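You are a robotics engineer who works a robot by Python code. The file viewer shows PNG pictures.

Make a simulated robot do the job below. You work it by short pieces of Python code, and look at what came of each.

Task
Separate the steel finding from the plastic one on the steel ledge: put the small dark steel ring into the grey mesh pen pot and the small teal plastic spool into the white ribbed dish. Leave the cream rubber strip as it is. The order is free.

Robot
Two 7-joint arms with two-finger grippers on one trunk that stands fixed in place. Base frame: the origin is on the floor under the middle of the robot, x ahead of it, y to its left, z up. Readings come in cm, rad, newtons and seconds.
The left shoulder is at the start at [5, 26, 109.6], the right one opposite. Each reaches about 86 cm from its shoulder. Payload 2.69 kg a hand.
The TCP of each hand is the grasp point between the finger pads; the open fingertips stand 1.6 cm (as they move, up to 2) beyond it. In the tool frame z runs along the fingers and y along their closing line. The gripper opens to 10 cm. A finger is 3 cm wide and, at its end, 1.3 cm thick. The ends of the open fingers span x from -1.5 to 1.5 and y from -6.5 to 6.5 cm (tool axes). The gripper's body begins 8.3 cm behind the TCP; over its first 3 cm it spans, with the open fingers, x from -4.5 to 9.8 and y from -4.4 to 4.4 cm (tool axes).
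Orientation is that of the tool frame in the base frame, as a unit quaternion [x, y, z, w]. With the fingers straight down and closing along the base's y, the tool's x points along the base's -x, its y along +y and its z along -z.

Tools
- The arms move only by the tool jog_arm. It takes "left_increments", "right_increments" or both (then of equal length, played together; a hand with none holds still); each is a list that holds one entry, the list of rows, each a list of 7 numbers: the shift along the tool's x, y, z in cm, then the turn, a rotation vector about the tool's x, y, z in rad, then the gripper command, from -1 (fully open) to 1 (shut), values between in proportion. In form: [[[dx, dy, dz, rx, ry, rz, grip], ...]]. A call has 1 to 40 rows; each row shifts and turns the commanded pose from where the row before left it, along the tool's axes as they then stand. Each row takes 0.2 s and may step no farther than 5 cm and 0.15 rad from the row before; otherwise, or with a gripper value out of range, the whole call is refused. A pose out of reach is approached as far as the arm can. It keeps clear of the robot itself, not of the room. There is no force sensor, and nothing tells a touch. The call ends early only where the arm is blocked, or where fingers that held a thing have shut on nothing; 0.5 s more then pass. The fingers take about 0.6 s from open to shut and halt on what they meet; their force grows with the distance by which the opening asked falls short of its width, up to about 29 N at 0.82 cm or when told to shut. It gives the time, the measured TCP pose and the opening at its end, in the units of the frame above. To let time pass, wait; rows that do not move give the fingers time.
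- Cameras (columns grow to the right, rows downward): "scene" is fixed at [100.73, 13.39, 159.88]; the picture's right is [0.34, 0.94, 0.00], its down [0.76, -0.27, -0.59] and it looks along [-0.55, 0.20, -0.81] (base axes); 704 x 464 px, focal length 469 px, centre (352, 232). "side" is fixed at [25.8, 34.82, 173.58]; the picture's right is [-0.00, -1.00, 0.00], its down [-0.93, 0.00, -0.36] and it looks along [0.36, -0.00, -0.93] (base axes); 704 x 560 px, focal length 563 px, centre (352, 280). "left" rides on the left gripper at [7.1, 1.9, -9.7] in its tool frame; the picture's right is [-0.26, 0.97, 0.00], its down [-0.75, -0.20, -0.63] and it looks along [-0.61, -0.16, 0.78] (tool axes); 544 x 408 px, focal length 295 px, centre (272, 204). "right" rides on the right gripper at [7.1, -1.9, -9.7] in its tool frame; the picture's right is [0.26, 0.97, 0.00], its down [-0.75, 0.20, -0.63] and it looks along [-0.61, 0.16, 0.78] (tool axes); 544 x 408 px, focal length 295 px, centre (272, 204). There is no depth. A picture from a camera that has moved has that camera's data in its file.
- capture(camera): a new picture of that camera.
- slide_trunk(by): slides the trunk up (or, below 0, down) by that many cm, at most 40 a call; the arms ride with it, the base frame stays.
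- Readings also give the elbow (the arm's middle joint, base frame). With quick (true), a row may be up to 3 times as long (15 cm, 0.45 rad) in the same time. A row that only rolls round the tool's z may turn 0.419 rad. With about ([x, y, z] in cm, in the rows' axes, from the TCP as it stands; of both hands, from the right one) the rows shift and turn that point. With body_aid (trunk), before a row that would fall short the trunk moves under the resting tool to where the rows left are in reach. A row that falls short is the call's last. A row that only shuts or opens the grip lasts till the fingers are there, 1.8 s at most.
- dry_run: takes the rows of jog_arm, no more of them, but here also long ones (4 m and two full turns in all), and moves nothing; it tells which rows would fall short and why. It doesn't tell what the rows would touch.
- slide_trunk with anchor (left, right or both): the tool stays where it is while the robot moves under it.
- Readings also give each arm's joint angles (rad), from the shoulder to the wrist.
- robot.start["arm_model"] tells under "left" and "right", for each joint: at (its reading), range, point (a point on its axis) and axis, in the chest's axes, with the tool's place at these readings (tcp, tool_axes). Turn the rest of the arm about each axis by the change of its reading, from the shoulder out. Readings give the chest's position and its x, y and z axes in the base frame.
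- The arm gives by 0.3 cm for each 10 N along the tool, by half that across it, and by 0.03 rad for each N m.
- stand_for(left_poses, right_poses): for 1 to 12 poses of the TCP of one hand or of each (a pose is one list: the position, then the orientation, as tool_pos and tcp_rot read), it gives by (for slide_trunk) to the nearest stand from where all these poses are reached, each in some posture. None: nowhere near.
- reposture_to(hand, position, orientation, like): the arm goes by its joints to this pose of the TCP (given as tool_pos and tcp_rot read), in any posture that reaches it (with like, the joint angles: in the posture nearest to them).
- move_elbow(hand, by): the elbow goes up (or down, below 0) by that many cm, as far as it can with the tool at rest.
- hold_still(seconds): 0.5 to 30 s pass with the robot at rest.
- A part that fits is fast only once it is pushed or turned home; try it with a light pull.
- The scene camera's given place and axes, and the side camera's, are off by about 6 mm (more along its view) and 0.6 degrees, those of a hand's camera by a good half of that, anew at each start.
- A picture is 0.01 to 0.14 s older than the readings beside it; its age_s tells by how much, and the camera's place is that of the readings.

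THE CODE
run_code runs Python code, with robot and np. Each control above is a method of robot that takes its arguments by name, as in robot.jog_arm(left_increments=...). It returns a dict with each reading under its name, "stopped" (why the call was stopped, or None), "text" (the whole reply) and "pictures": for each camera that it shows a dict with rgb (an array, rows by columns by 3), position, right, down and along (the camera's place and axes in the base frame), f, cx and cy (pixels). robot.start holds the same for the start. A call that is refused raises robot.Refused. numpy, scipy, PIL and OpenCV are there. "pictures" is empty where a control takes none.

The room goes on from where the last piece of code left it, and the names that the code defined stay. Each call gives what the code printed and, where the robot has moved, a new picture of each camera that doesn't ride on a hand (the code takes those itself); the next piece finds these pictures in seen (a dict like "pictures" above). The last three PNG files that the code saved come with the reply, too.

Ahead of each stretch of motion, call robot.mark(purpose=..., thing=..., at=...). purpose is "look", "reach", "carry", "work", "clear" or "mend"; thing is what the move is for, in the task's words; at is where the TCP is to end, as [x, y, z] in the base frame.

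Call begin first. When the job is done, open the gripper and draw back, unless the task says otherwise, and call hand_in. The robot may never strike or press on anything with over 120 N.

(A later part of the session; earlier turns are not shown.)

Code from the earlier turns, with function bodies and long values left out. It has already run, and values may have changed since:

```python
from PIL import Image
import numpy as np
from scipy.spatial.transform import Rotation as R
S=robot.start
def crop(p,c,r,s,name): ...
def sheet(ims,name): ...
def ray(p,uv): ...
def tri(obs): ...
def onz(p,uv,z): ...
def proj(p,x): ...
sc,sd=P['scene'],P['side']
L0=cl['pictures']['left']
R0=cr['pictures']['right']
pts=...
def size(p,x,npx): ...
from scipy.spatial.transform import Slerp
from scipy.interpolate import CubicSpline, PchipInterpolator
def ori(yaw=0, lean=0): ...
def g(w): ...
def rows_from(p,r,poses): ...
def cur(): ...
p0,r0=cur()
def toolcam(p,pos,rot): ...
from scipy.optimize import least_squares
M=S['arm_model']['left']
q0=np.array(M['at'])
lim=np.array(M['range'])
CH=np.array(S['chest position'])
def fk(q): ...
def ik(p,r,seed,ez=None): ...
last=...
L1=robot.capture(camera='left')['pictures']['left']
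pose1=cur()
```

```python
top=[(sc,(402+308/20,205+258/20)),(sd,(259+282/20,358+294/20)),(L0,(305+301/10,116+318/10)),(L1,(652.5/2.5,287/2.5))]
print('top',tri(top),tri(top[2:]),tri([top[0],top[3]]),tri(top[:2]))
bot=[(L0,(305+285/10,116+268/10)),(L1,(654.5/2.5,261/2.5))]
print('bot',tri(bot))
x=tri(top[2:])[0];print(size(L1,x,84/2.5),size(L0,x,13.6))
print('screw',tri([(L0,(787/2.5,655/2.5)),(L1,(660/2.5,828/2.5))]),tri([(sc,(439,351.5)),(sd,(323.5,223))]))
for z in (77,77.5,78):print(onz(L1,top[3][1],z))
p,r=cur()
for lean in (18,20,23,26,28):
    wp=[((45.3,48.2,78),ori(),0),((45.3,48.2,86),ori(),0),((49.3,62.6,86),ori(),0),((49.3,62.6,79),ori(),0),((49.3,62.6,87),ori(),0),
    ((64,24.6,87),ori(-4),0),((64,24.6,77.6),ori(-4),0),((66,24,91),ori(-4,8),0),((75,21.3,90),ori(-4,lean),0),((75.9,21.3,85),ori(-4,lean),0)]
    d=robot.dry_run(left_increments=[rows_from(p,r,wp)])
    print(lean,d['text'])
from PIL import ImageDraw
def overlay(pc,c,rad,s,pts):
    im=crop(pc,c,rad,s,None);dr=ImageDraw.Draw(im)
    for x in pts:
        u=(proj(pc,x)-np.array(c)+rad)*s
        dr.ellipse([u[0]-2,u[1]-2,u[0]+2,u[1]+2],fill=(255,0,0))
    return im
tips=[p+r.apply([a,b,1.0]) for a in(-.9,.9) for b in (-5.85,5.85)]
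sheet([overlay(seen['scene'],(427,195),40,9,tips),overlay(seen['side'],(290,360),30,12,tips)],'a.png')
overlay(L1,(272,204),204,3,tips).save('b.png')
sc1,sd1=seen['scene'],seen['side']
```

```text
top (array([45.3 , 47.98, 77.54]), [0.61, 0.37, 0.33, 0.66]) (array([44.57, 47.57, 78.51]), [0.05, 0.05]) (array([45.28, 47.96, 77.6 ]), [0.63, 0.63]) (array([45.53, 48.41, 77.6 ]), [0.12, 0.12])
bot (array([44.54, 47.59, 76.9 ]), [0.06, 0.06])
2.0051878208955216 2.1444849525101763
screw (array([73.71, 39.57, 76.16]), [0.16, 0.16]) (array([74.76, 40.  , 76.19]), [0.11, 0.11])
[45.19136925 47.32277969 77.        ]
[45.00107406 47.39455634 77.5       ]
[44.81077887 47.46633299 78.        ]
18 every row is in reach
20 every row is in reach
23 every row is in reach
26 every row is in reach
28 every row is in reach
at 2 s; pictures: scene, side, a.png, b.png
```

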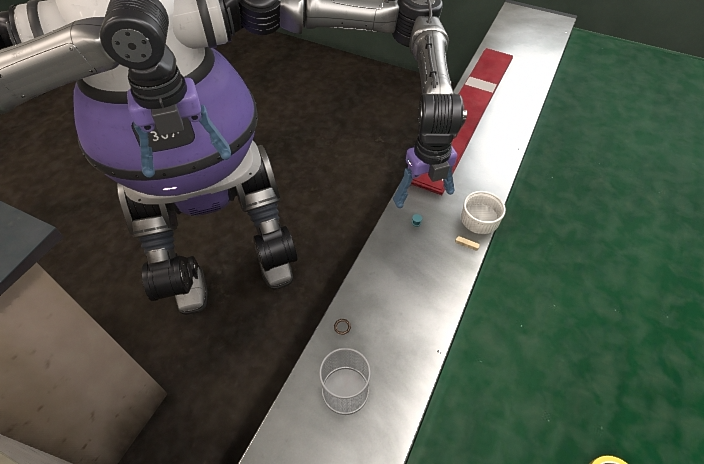

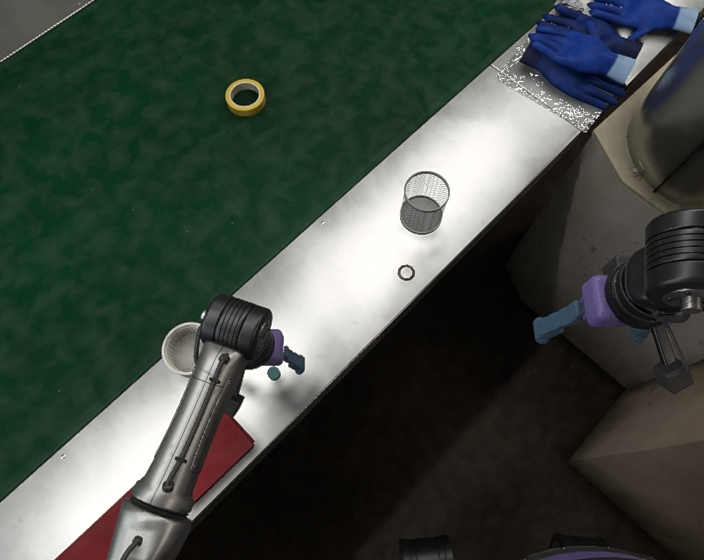

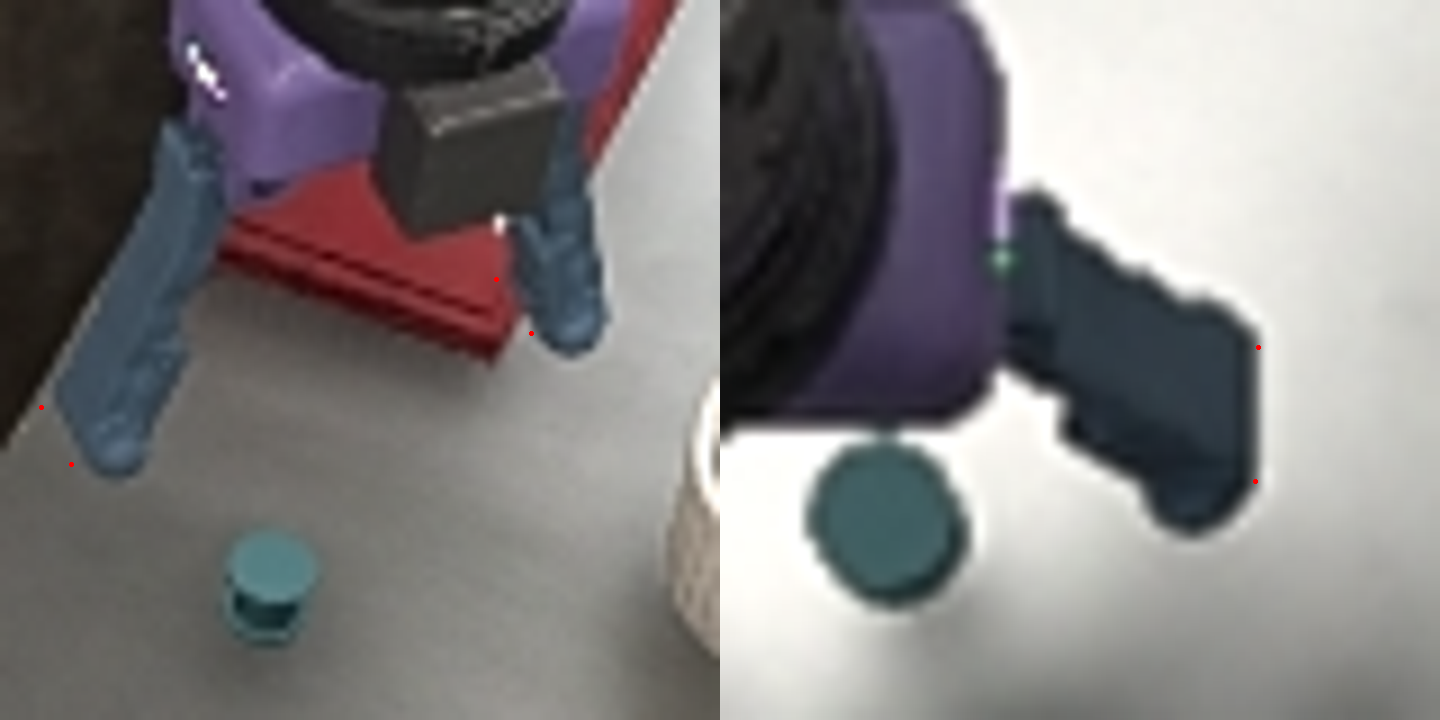

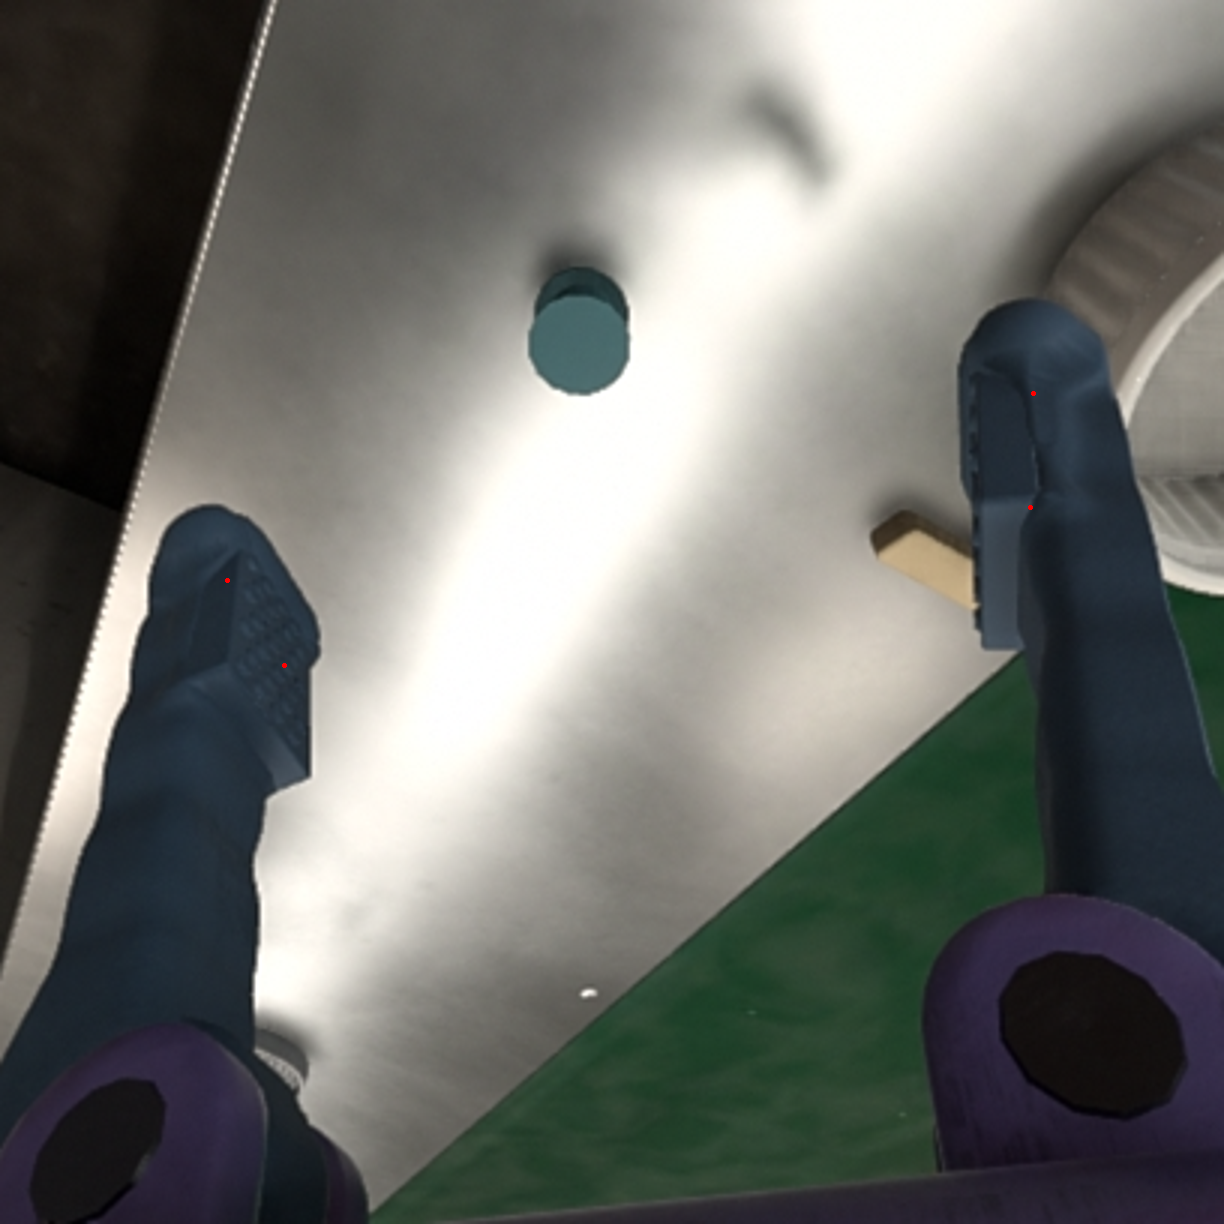

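```python
pr0=(np.array(S['right_tool_pos']),R.from_quat(S['right_tcp_rot']));pose0=(p0,r0)
def adj(p,e):
    B=np.array([p['right'],p['down'],p['along']]).T
    B2=B@R.from_rotvec(e[3:]).as_matrix()
    q=dict(p);q.update(position=np.array(p['position'])+B@e[:3],right=B2[:,0],down=B2[:,1],along=B2[:,2]);return q
CI={'sc':0,'sd':1,'L':2,'R':3}
OBS={'ring':[('sc',sc,(327+309/20,312+298/20)),('sd',sd,(391+310/20,258+298/20)),('L',L0,(590/2.5,611/2.5)),('R',R0,(317+300/10,162+299/10))],
'pot top':[('sc',sc,(345,373)),('sd',sd,(426.8,191.7)),('R',R0,(312,271)),('L',L0,(590/2.5,785/2.5))],
'pot bot':[('sc',sc,(345.3,390.8)),('sd',sd,(421.3,215)),('R',R0,(307.5,234)),('L',L0,(598/2.5,699/2.5))],
'spool':[('sc',*top[0]),('sd',*top[1]),('L',*top[2]),('L',*top[3])],
'spoolb':[('L',*bot[0]),('L',*bot[1]),('sc',sc,(402+287/20,205+352/20))],
'screw':[('L',L0,(787/2.5,655/2.5)),('L',L1,(660/2.5,828/2.5)),('sc',sc,(439,351.5)),('sd',sd,(323.5,223))],
'red':[('sc',*pts['red corner'][0]),('sd',*pts['red corner'][1]),('L',L0,(972/2.5,255/2.5))],
'dish':[('sc',*pts['dish top'][0]),('sd',*pts['dish top'][1])]}
FO=[('sc',sc,pose1,-1,-1,(399.7,204.7)),('sc',sc,pose1,-1,1,(450.7,190.8)),('sd',sd,pose1,1,-1,(299.6,369.8)),('sd',sd,pose1,-1,-1,(300,359.6)),
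('sc',sc,pose0,-1,-1,(340.8,56.7)),('sc',sc,pose0,-1,1,(399.8,44.4)),('sc',sc,pr0,-1,-1,(148.8,171.7)),('sc',sc,pr0,-1,1,(226,153.8)),
('L',L1,pose1,1,1,(68+1032/3,368/3)),('L',L1,pose1,1,-1,(68+213/3,565/3)),('R',R0,pr0,1,-1,(685-544,139)),('R',R0,pr0,1,1,(957.5-544,200))]
def bundle():
    names=list(OBS)
    x0=np.r_[np.zeros(24),[.77,5.75,.85],np.concatenate([tri([(p,uv) for c,p,uv in OBS[n]])[0] for n in names])]
    sig=np.r_[[.5,.5,.9,.008,.008,.008]*2,[.3,.3,.45,.005,.005,.005]*2]
    def f(x):
        E=x[:24].reshape(4,6);b=x[24:27];X=x[27:].reshape(-1,3)
        res=[x[:24]/sig,(b-[.77,5.75,.85])/.08]
        for n,xx in zip(names,X):
            for c,p,uv in OBS[n]: res.append((proj(adj(p,E[CI[c]]),xx)-uv)/(.5 if c in('sc','sd') else .9))
        for c,p,(pp,rr),sx,sy,uv in FO:
            res.append((proj(adj(p,E[CI[c]]),pp+rr.apply(b*[sx,sy,1]))-uv)/(.8 if c in('sc','sd') else 2))
        return np.concatenate(res)
    s=least_squares(f,x0);sd_=np.sqrt(np.diag(np.linalg.inv(s.jac.T@s.jac)))
    print('cost',s.cost,len(s.fun),'max',np.abs(s.fun).max(),np.abs(s.fun).argmax());print(s.x[:24].reshape(4,6).round(3),s.x[24:27].round(2))
    X={n:s.x[27+3*i:30+3*i] for i,n in enumerate(names)}
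    for i,n in enumerate(names):print(n,X[n].round(2),sd_[27+3*i:30+3*i].round(2))
    return s.x[:24].reshape(4,6),X
E,X=bundle()
```

```text
cost 13.296044857271712 107 max 1.9607858115128367 22
[[-0.052  0.517  0.056  0.003 -0.009 -0.013]
 [ 0.322 -0.168  0.955 -0.004  0.004  0.002]
 [ 0.242  0.427  0.289 -0.001 -0.005 -0.001]
 [-0.243 -0.144  0.321 -0.002 -0.01   0.001]] [0.76 5.79 0.83]
ring [64.11 23.94 76.3 ] [0.11 0.1  0.21]
pot top [75.91 20.68 85.41] [0.13 0.11 0.19]
pot bot [75.9  20.62 76.42] [0.13 0.11 0.22]
spool [45.43 47.46 77.89] [0.07 0.06 0.19]
spoolb [45.41 47.44 76.15] [0.08 0.07 0.2 ]
screw [74.5  39.36 76.05] [0.12 0.1  0.17]
red [40.27 56.06 77.46] [0.1  0.1  0.23]
dish [49.12 61.4  80.51] [0.11 0.13 0.24]
at 2 s; pictures: none, as the robot has not moved
```

```python
def path(wps,n,w0,ease=True):
    # wps: (pos, rot, width); smooth curve from the present pose, eased at both ends
    p,r=cur();Pp=np.array([p]+[w[0] for w in wps],float);W=[w0]+[w[2] for w in wps]
    s=np.r_[0,np.cumsum(np.linalg.norm(np.diff(Pp,axis=0),axis=1)+1e-3)];s/=s[-1]
    c=PchipInterpolator(s,Pp);sl=Slerp(s,R.concatenate([r]+[w[1] for w in wps]))
    t=np.arange(1,n+1)/n
    u=np.clip(t*t*(3-2*t),0,1) if ease else t
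    return [(c(a),sl(a),g(np.interp(a,s,W))) for a in u]
def go(poses,**k):
    global last
    last=robot.jog_arm(left_increments=[rows_from(*cur(),poses)],**k)
    print(last['stopped'],last['time_s'],last['left_tool_pos'],last['left_tcp_rot'],last['left_grip_width'],last['left_joint angles'],last['chest position'])
def shut(w):
    go([(*cur(),g(w))])
def shot(name='a.png'):
    c=robot.capture(camera='left')['pictures']['left']
    Image.fromarray(c['rgb']).resize((1360,1020),Image.BICUBIC).save(name);return c
robot.mark(purpose='reach',thing='small teal plastic spool',at=[45.42,47.45,78.35])
go(path([((45.42,47.47,81.5),ori(),4.6),((45.42,47.45,78.35),ori(),4.2)],6,9))
L2=shot('a.png');pose2=cur()
print(proj(adj(L2,E[2]),X['spool'])*2.5)
shut(1.5)
L3=shot('b.png');pose3=cur()
```

```text
None 4.1 [45.52, 47.5, 78.54] [0.001, 1.0, 0.0, 0.001] 4.06 [0.965, 1.26, -1.138, 1.648, 1.381, -1.436, 0.358] [-0.08, 0.09, 109.51]
[667.00659848 433.31069628]
None 4.9 [45.61, 47.63, 78.36] [0.001, 1.0, 0.0, 0.002] 1.71 [0.967, 1.262, -1.136, 1.649, 1.381, -1.438, 0.358] [-0.08, 0.09, 109.51]
at 5 s; pictures: scene, side, a.png, b.png
```

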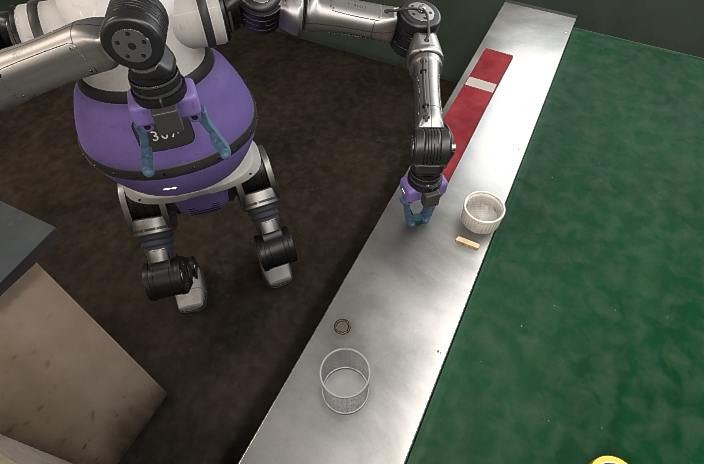

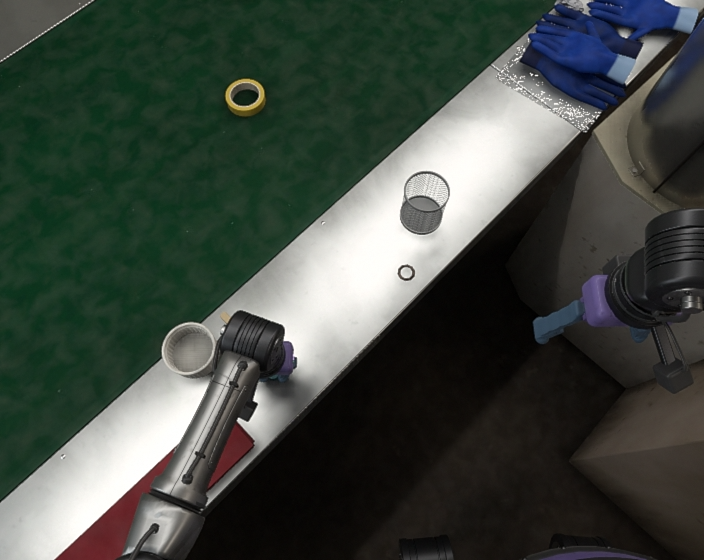

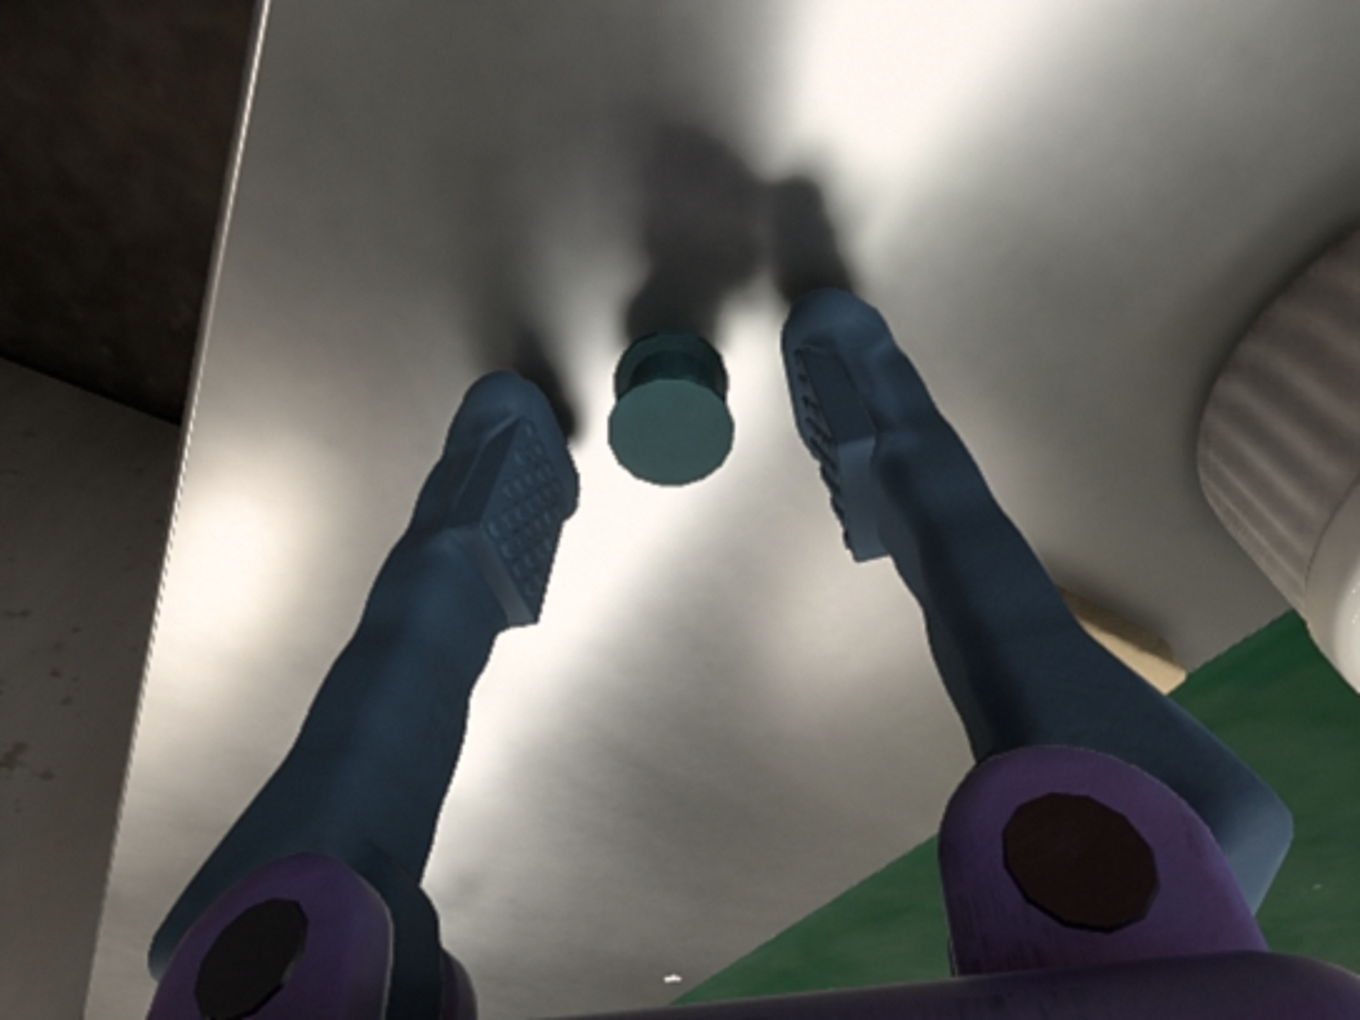

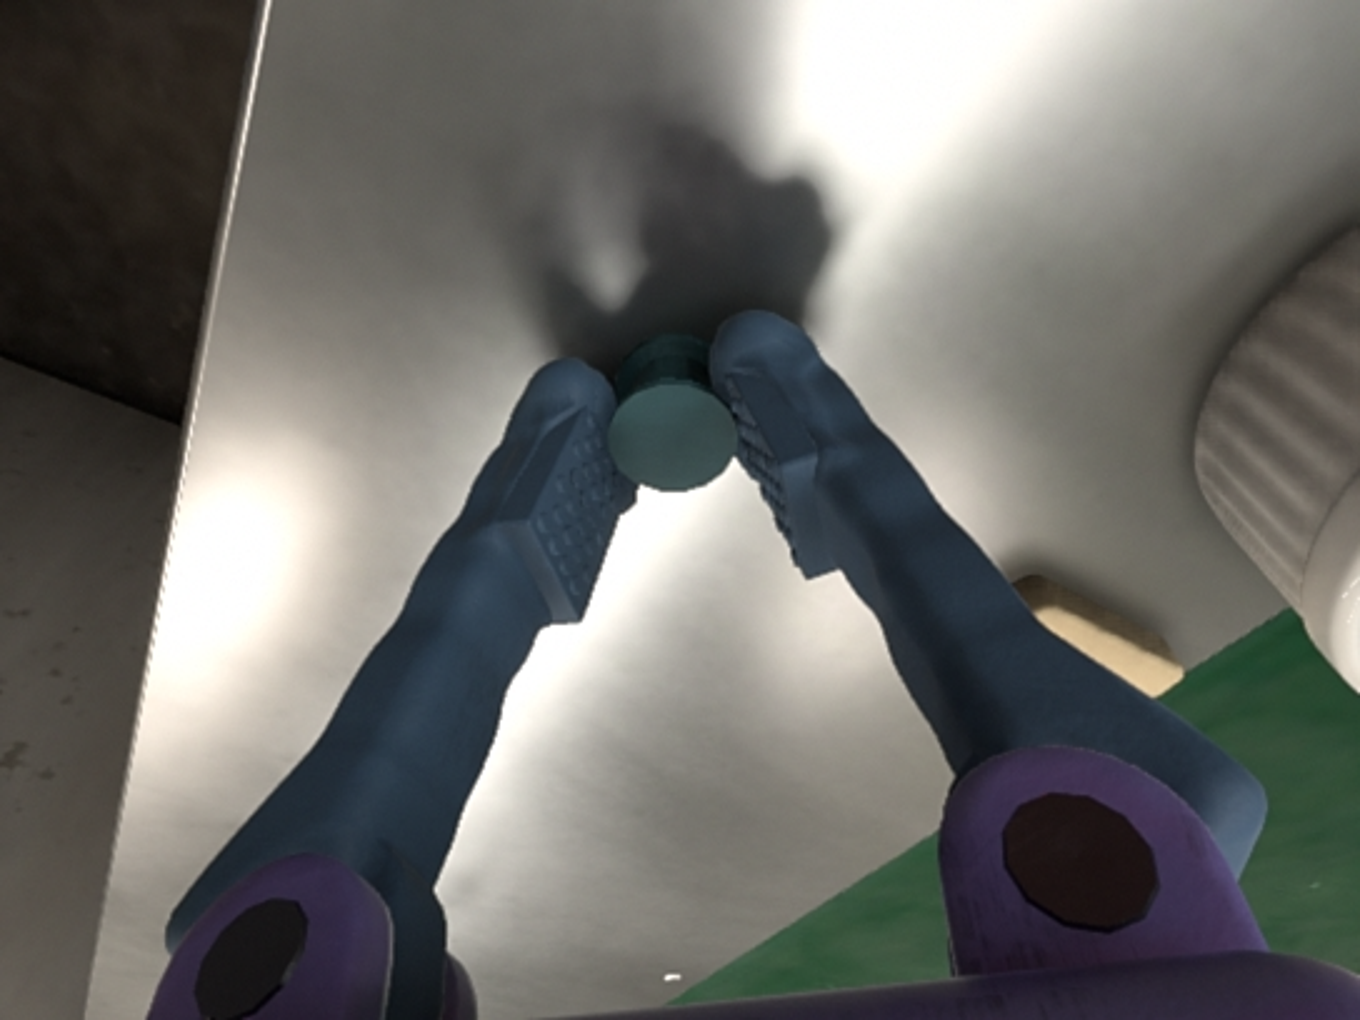

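```python
OBS['spool'].append(('L',L2,(671/2.5,432/2.5)));OBS['screw'].append(('L',L2,(672/2.5,978/2.5)))
E,X=bundle()
def fitcircle(obs,x0):
    def f(x):
        return [np.linalg.norm(onz(adj(p,E[CI[c]]),uv,x[2])[:2]-x[:2])-x[3] for c,p,uvs in obs for uv in uvs]
    s=least_squares(f,x0);return s.x.round(2),np.abs(s.fun).max().round(2)
k=lambda l:[(a/2.5,b/2.5) for a,b in l]
ksc=lambda l:[(395+a/6,155+b/6) for a,b in l];ksd=lambda l:[(150+(a-720)/5,285+b/5) for a,b in l]
rim=fitcircle([('L',L1,k([(1112,320),(1170,238),(1250,172),(1340,132),(1150,480),(1230,490),(1330,460)])),('sc',sc,ksc([(420,295),(520,221),(657,325),(560,402),(460,370),(620,258)])),('sd',sd,ksd([(785,325),(925,190),(1043,305),(900,443),(830,225),(1000,405)]))],[49,61.4,80.5,4.4])
flo=fitcircle([('L',L1,k([(1135,398),(1200,391),(1270,358),(1330,310),(1358,275)])),('sc',sc,ksc([(470,300),(520,295),(570,315),(612,360)])),('sd',sd,ksd([(835,345),(860,275),(940,238),(1000,252),(855,405)]))],[49,61.4,76.5,3.6])
print(rim,flo)
def circ(c,n=24):return [np.array([c[0]+c[3]*np.cos(a),c[1]+c[3]*np.sin(a),c[2]]) for a in np.linspace(0,2*np.pi,n,endpoint=False)]
cs=circ(rim[0])+circ(flo[0])
sheet([overlay(adj(sc,E[0]),(483,212),30,9,cs),overlay(adj(sd,E[1]),(191,350),35,8,cs),overlay(adj(L1,E[2]),(470,120),95,3,cs)],'a.png')
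```

```text
cost 14.835286846444538 111 max 2.0334862770693576 22
[[-0.043  0.528  0.004  0.003 -0.009 -0.013]
 [ 0.333 -0.208  0.947 -0.004  0.003  0.003]
 [ 0.224  0.43   0.257 -0.    -0.005 -0.   ]
 [-0.237 -0.147  0.313 -0.001 -0.01   0.001]] [0.77 5.79 0.83]
ring [64.12 23.94 76.24] [0.11 0.1  0.2 ]
pot top [75.92 20.68 85.35] [0.13 0.11 0.19]
pot bot [75.92 20.61 76.35] [0.13 0.11 0.22]
spool [45.44 47.49 77.84] [0.07 0.05 0.16]
spoolb [45.41 47.45 76.11] [0.08 0.07 0.19]
screw [74.53 39.37 75.92] [0.12 0.1  0.15]
red [40.27 56.09 77.41] [0.09 0.1  0.22]
dish [49.13 61.43 80.46] [0.11 0.12 0.23]
(array([49.12, 61.43, 80.48,  4.31]), np.float64(0.19)) (array([49.14, 61.47, 76.89,  3.69]), np.float64(0.19))
at 5 s; pictures: a.png
```

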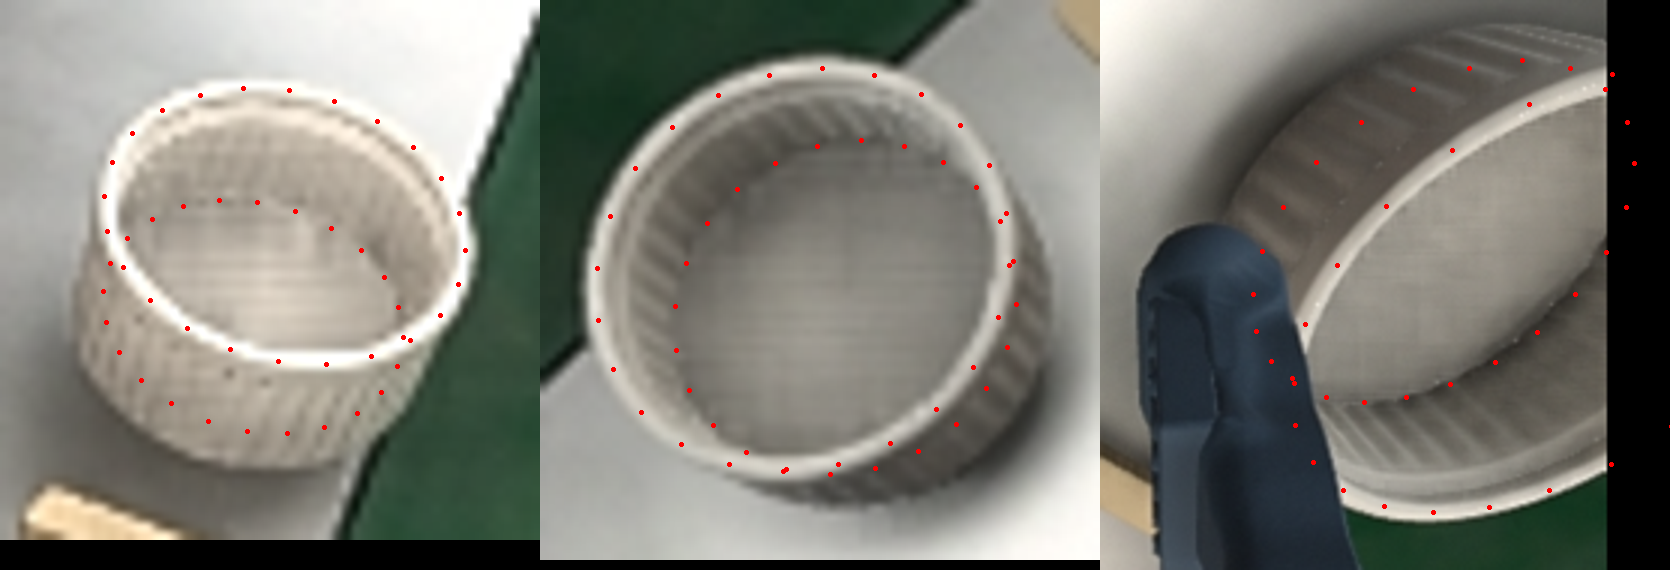

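```python
robot.mark(purpose='carry',thing='small teal plastic spool into the white ribbed dish',at=[49.15,61.45,79.5])
last['left_tool_pos']=[45.54,47.55,78.42]  # mean of the noisy readings at this pose
ps=path([((45.7,48.3,82.5),ori(),1.2),((46.8,52.5,85.5),ori(),1.2),((48.4,58.5,85.5),ori(),1.2),((49.13,61.4,83.0),ori(),1.2),((49.15,61.45,79.5),ori(),1.2)],14,1.2)
go(ps)
L4=shot();pose4=cur()
```

```text
None 8.2 [49.28, 61.42, 79.54] [0.001, 1.0, 0.0, 0.001] 1.69 [1.045, 1.182, -1.089, 1.108, 1.401, -1.475, -0.115] [-0.09, -0.01, 109.6]
at 8 s; pictures: scene, side, a.png
```

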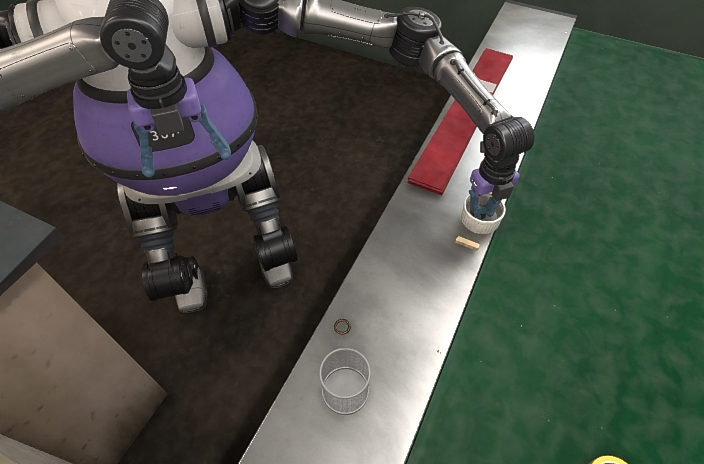

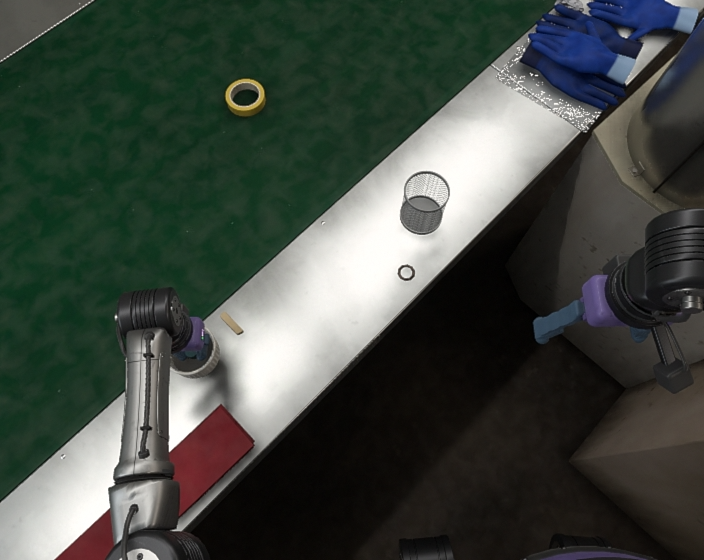

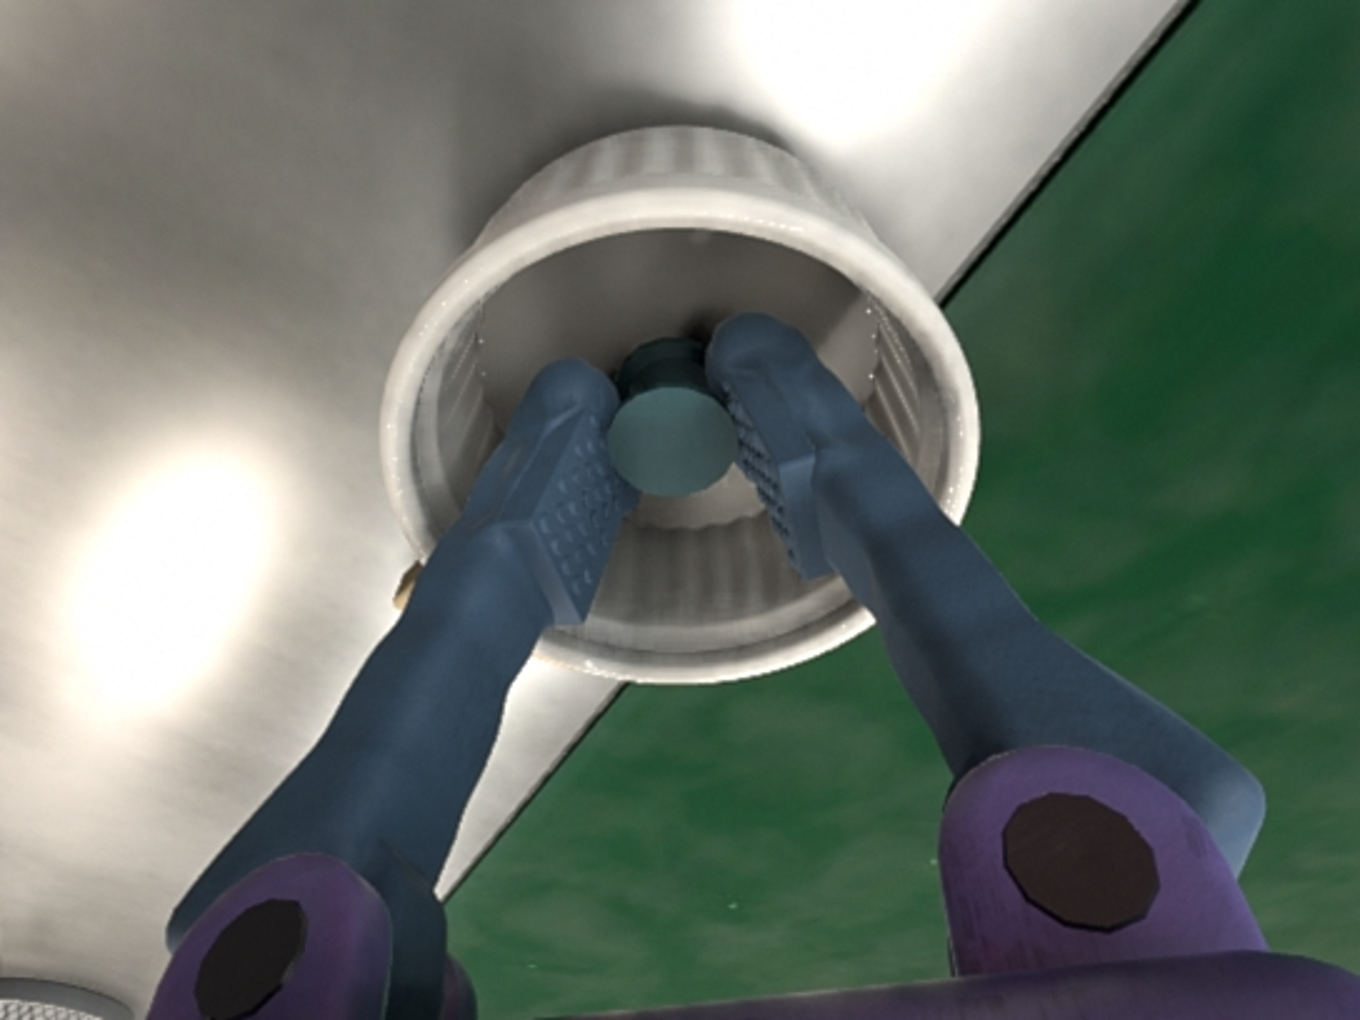

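```python
robot.mark(purpose='clear',thing='small teal plastic spool',at=[49.3,61.2,84.5])
p,r=cur()
go([(p,r,g(3.1))]+[(p+[0,0,1.0],r,g(3.1)),(p+[0,0,3.0],r,g(3.1)),(p+[0.1,-0.2,5.0],r,g(3.1))])
L5=shot('a.png')
ps=path([((52,54.5,86.5),ori(-.5),3.4),((61.5,30.5,86),ori(-3.5),4.8),((64.1,23.95,83),ori(-4),5.0)],15,3.1)
d=robot.dry_run(left_increments=[rows_from(*cur(),ps+[((64.1,23.95,77.8),ori(-4),0),((66,23.5,90),ori(-4,8),0),((75,20.7,90),ori(-4,20),0),((76,20.7,84),ori(-4,20),0)])]);print(d['text'])
rgb=L5['rgb'].astype(int);m=(rgb[...,1]-rgb[...,0]>20)&(abs(rgb[...,1]-rgb[...,2])<9)
m[:,:235]=0;m[:,300:]=0;m[220:]=0
print('spool px',np.argwhere(m).mean(0)[::-1],'if left in dish',proj(adj(L5,E[2]),[49.15,61.4,78.7]))
if 'every row' in d['text'] and np.argwhere(m).mean(0)[0]<150:
    robot.mark(purpose='reach',thing='small dark steel ring',at=[64.1,23.95,78])
    go(ps)
    L6=shot('b.png');pose6=cur()
```

```text
None 9.7 [49.19, 61.21, 84.71] [0.001, 1.0, 0.001, 0.002] 3.08 [1.122, 1.206, -1.051, 1.155, 1.388, -1.593, -0.098] [-0.09, -0.01, 109.6]
every row is in reach
spool px [245.40389972 122.64206128] if left in dish [272.54989068 120.29660869]
None 13.2 [63.95, 23.98, 83.01] [0.032, 0.999, 0.002, -0.002] 5.09 [1.293, 0.408, -1.185, 0.967, 1.206, -1.648, 0.429] [-0.04, 0.06, 109.56]
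at 13 s; pictures: scene, side, a.png, b.png
```

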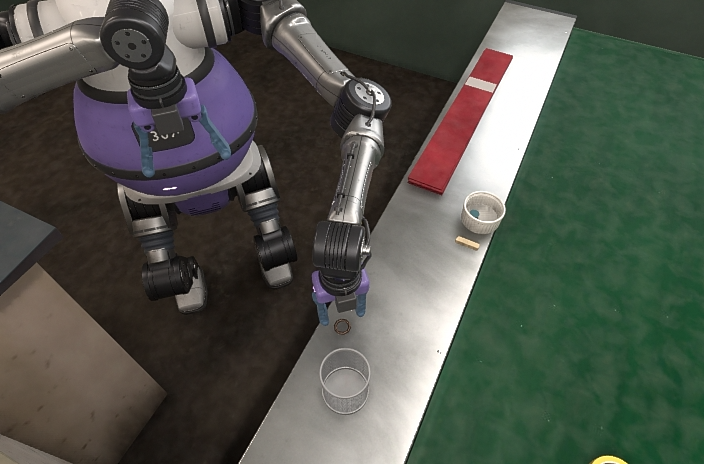

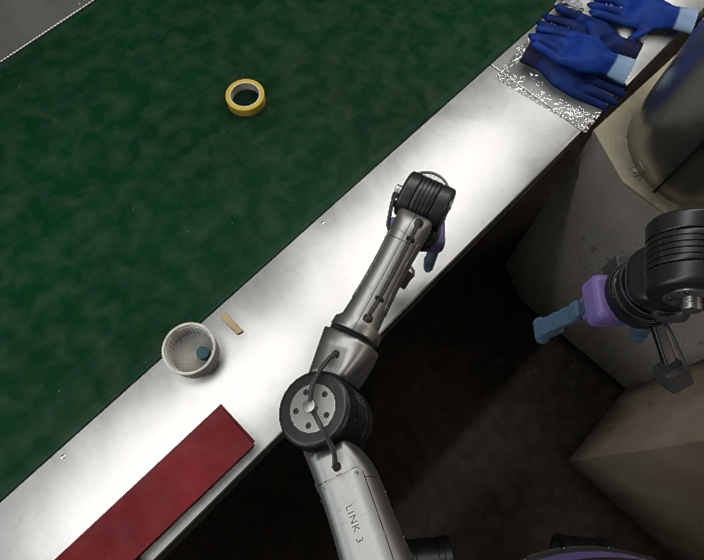

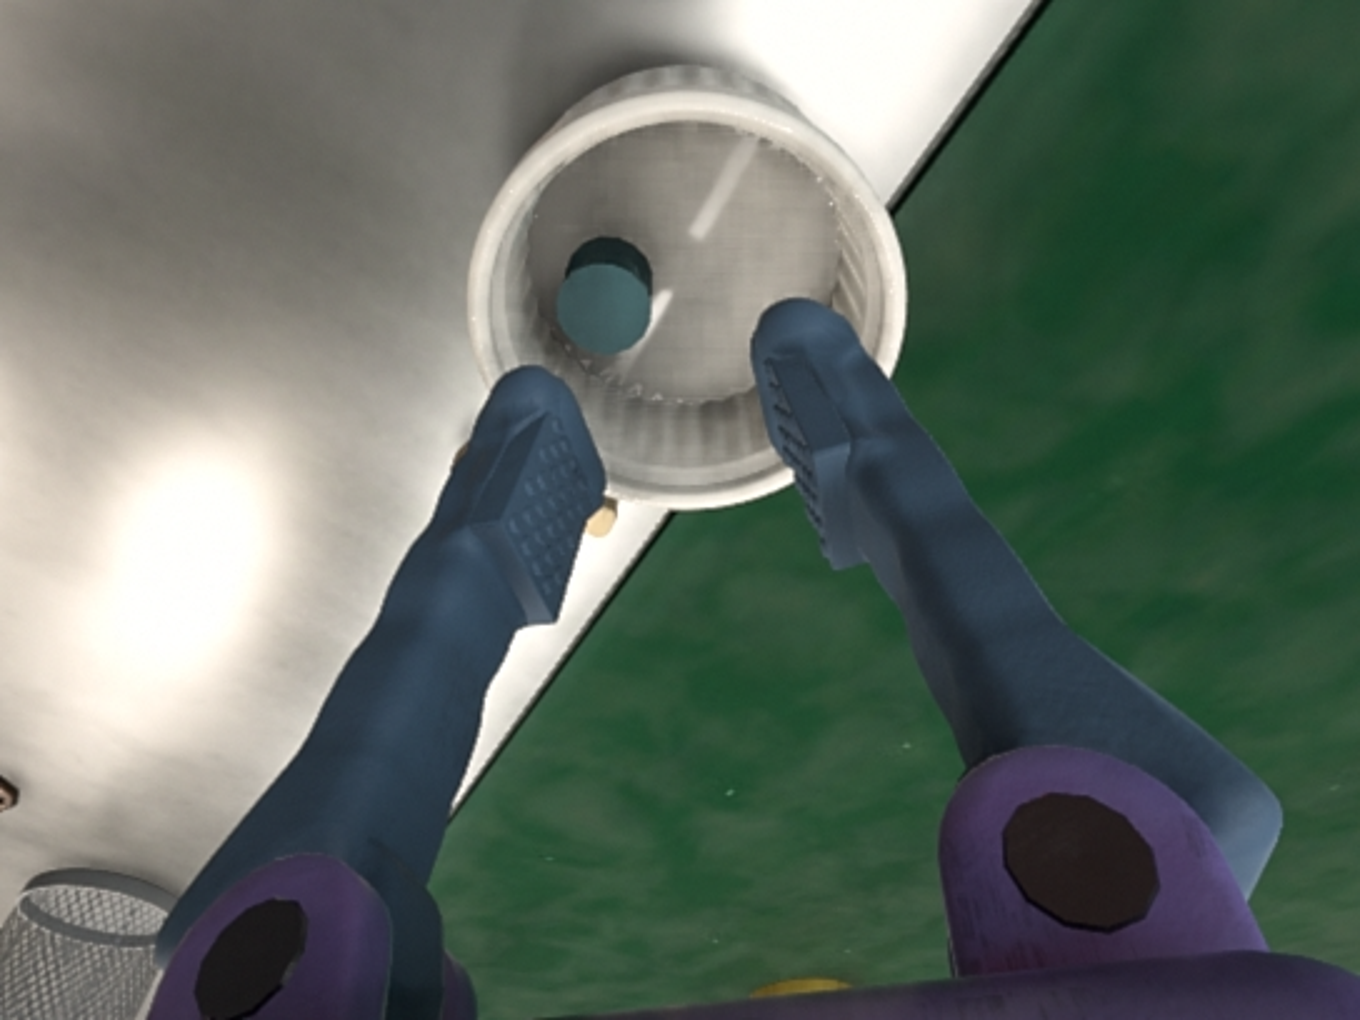

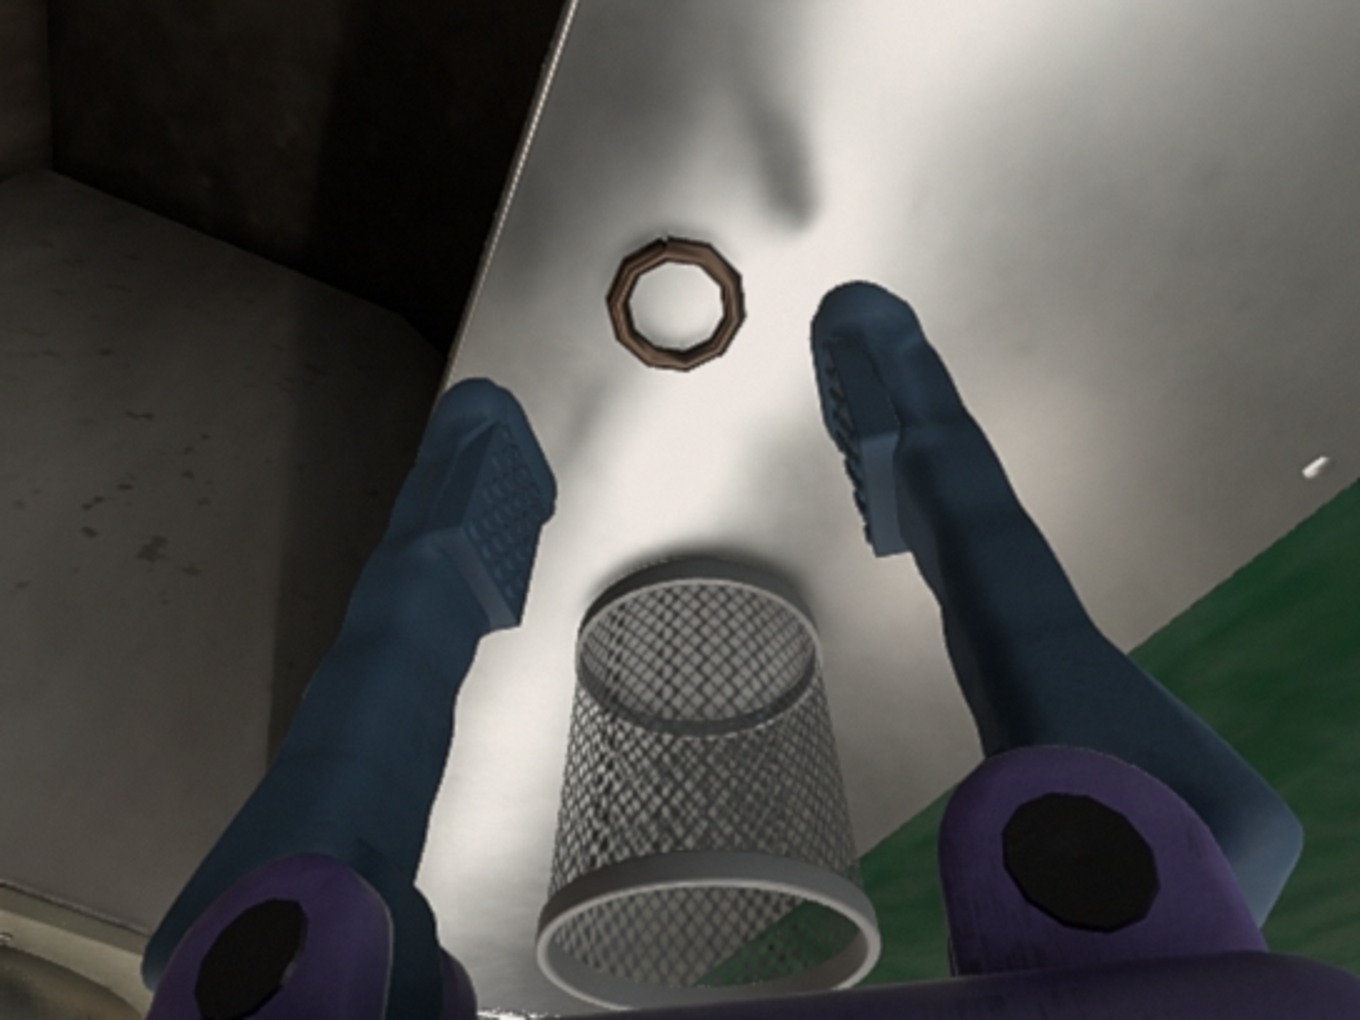

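```python
OBS['ring'].append(('L',L6,(676.3/2.5,306.5/2.5)));OBS['screw'].append(('L',L6,(1316/2.5,467/2.5)))
E,X=bundle()
A6=adj(L6,E[2])
vs=[onz(A6,uv,X['ring'][2]) for uv in k([(667,237),(710,241),(740,272),(746,315),(725,353),(686,372),(643,364),(613,335),(607,297),(626,259)])]
c=np.mean(vs,0);print(c,[(round(np.linalg.norm(v-c),2),round(np.degrees(np.arctan2(*(v-c)[1::-1])))) for v in vs])
ksc2=lambda l:[(285+a/6,305+b/6) for a,b in l];ksd2=lambda l:[(360+(a-720)/6,165+b/6) for a,b in l]
prim=fitcircle([('L',L6,k([(541,955),(580,908),(640,888),(710,882),(780,888),(840,907),(875,945),(850,982),(575,993)])),('sc',sc,ksc2([(214,408),(360,261),(507,408),(360,555)])),('sd',sd,ksd2([(989,160),(1121,42),(1253,162),(1125,277)]))],[76,20.7,85.4,3.9])
print('pot rim',prim)
# finger outlines in the tool frame
T6=toolcam(A6,*pose6);print(T6['position'])
def onx(T,uv,x):
    o,d=ray(T,uv);return (o+d*(x-o[0])/d[0]).round(2)
for nm,uv,x in [('ball+',(866,335),.77),('ball-',(478,427),.77),('piv+',(1080,861),1.6),('piv-',(251,958),1.6),('out+',(968,415),1.0),('out+',(1020,505),1.0),('out+',(1100,635),1.0),('out-',(385,555),1.0),('out-',(345,625),1.0),('out-',(270,750),1.0)]:
    print(nm,onx(T6,np.array(uv)/2.5,x))
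```

```text
cost 17.233779075439905 115 max 2.3952503315082683 22
[[-0.161  0.662 -0.032  0.004 -0.008 -0.011]
 [ 0.313 -0.224  0.856 -0.004  0.004  0.005]
 [ 0.235  0.434  0.176  0.001 -0.005  0.003]
 [-0.215 -0.147  0.282 -0.    -0.012  0.001]] [0.79 5.81 0.84]
ring [64.11 23.86 76.18] [0.08 0.06 0.18]
pot top [75.92 20.57 85.3 ] [0.11 0.09 0.18]
pot bot [75.91 20.51 76.28] [0.11 0.09 0.21]
spool [45.44 47.5  77.78] [0.07 0.05 0.15]
spoolb [45.4  47.46 76.02] [0.08 0.07 0.18]
screw [74.58 39.25 75.83] [0.09 0.08 0.14]
red [40.29 56.13 77.34] [0.09 0.1  0.22]
dish [49.18 61.44 80.39] [0.1  0.12 0.23]
[64.12121848 23.85842825 76.18317597] [(np.float64(1.63), 168), (np.float64(1.71), 135), (np.float64(1.68), 101), (np.float64(1.67), 64), (np.float64(1.69), 26), (np.float64(1.73), -11), (np.float64(1.71), -48), (np.float64(1.69), -84), (np.float64(1.63), -117), (np.float64(1.6), -154)]
pot rim (array([75.87, 20.59, 85.72,  3.93]), np.float64(0.15))
[ 6.68461531  1.93513473 -9.68913478]
ball+ [0.77 3.39 1.42]
ball- [ 0.77 -3.5   1.49]
piv+ [ 1.6   3.11 -7.48]
piv- [ 1.6  -2.86 -7.49]
out+ [ 1.    4.09 -1.7 ]
out+ [ 1.    4.1  -3.52]
out+ [ 1.    4.15 -5.36]
out- [ 1. -4. -2.]
out- [ 1.   -4.11 -3.3 ]
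out- [ 1.   -4.32 -5.08]
at 13 s; pictures: none, as the robot has not moved
```

```python
print(fk(np.array(last['left_joint angles']))[0])
robot.mark(purpose='reach',thing='small dark steel ring',at=[64.11,23.86,77.78])
go(path([((64.11,23.86,80),ori(-8),4.8),((64.11,23.86,77.78),ori(-9),4.6)],6,5.0))
print(fk(np.array(last['left_joint angles']))[0])
L7=shot();pose7=cur()
print(proj(adj(L7,E[2]),X['ring'])*2.5,proj(adj(L7,E[2]),X['screw'])*2.5)
```

```text
[63.8788674  23.9649904  82.85004869]
None 14.8 [64.29, 23.76, 77.9] [0.081, 0.997, 0.0, -0.001] 4.73 [1.232, 0.37, -1.199, 0.881, 1.178, -1.553, 0.291] [0.02, -0.0, 109.57]
[64.28815398 23.82235112 77.89055046]
[673.81520653 396.02501094] [1557.60333428  521.80139305]
at 15 s; pictures: scene, side, a.png
```

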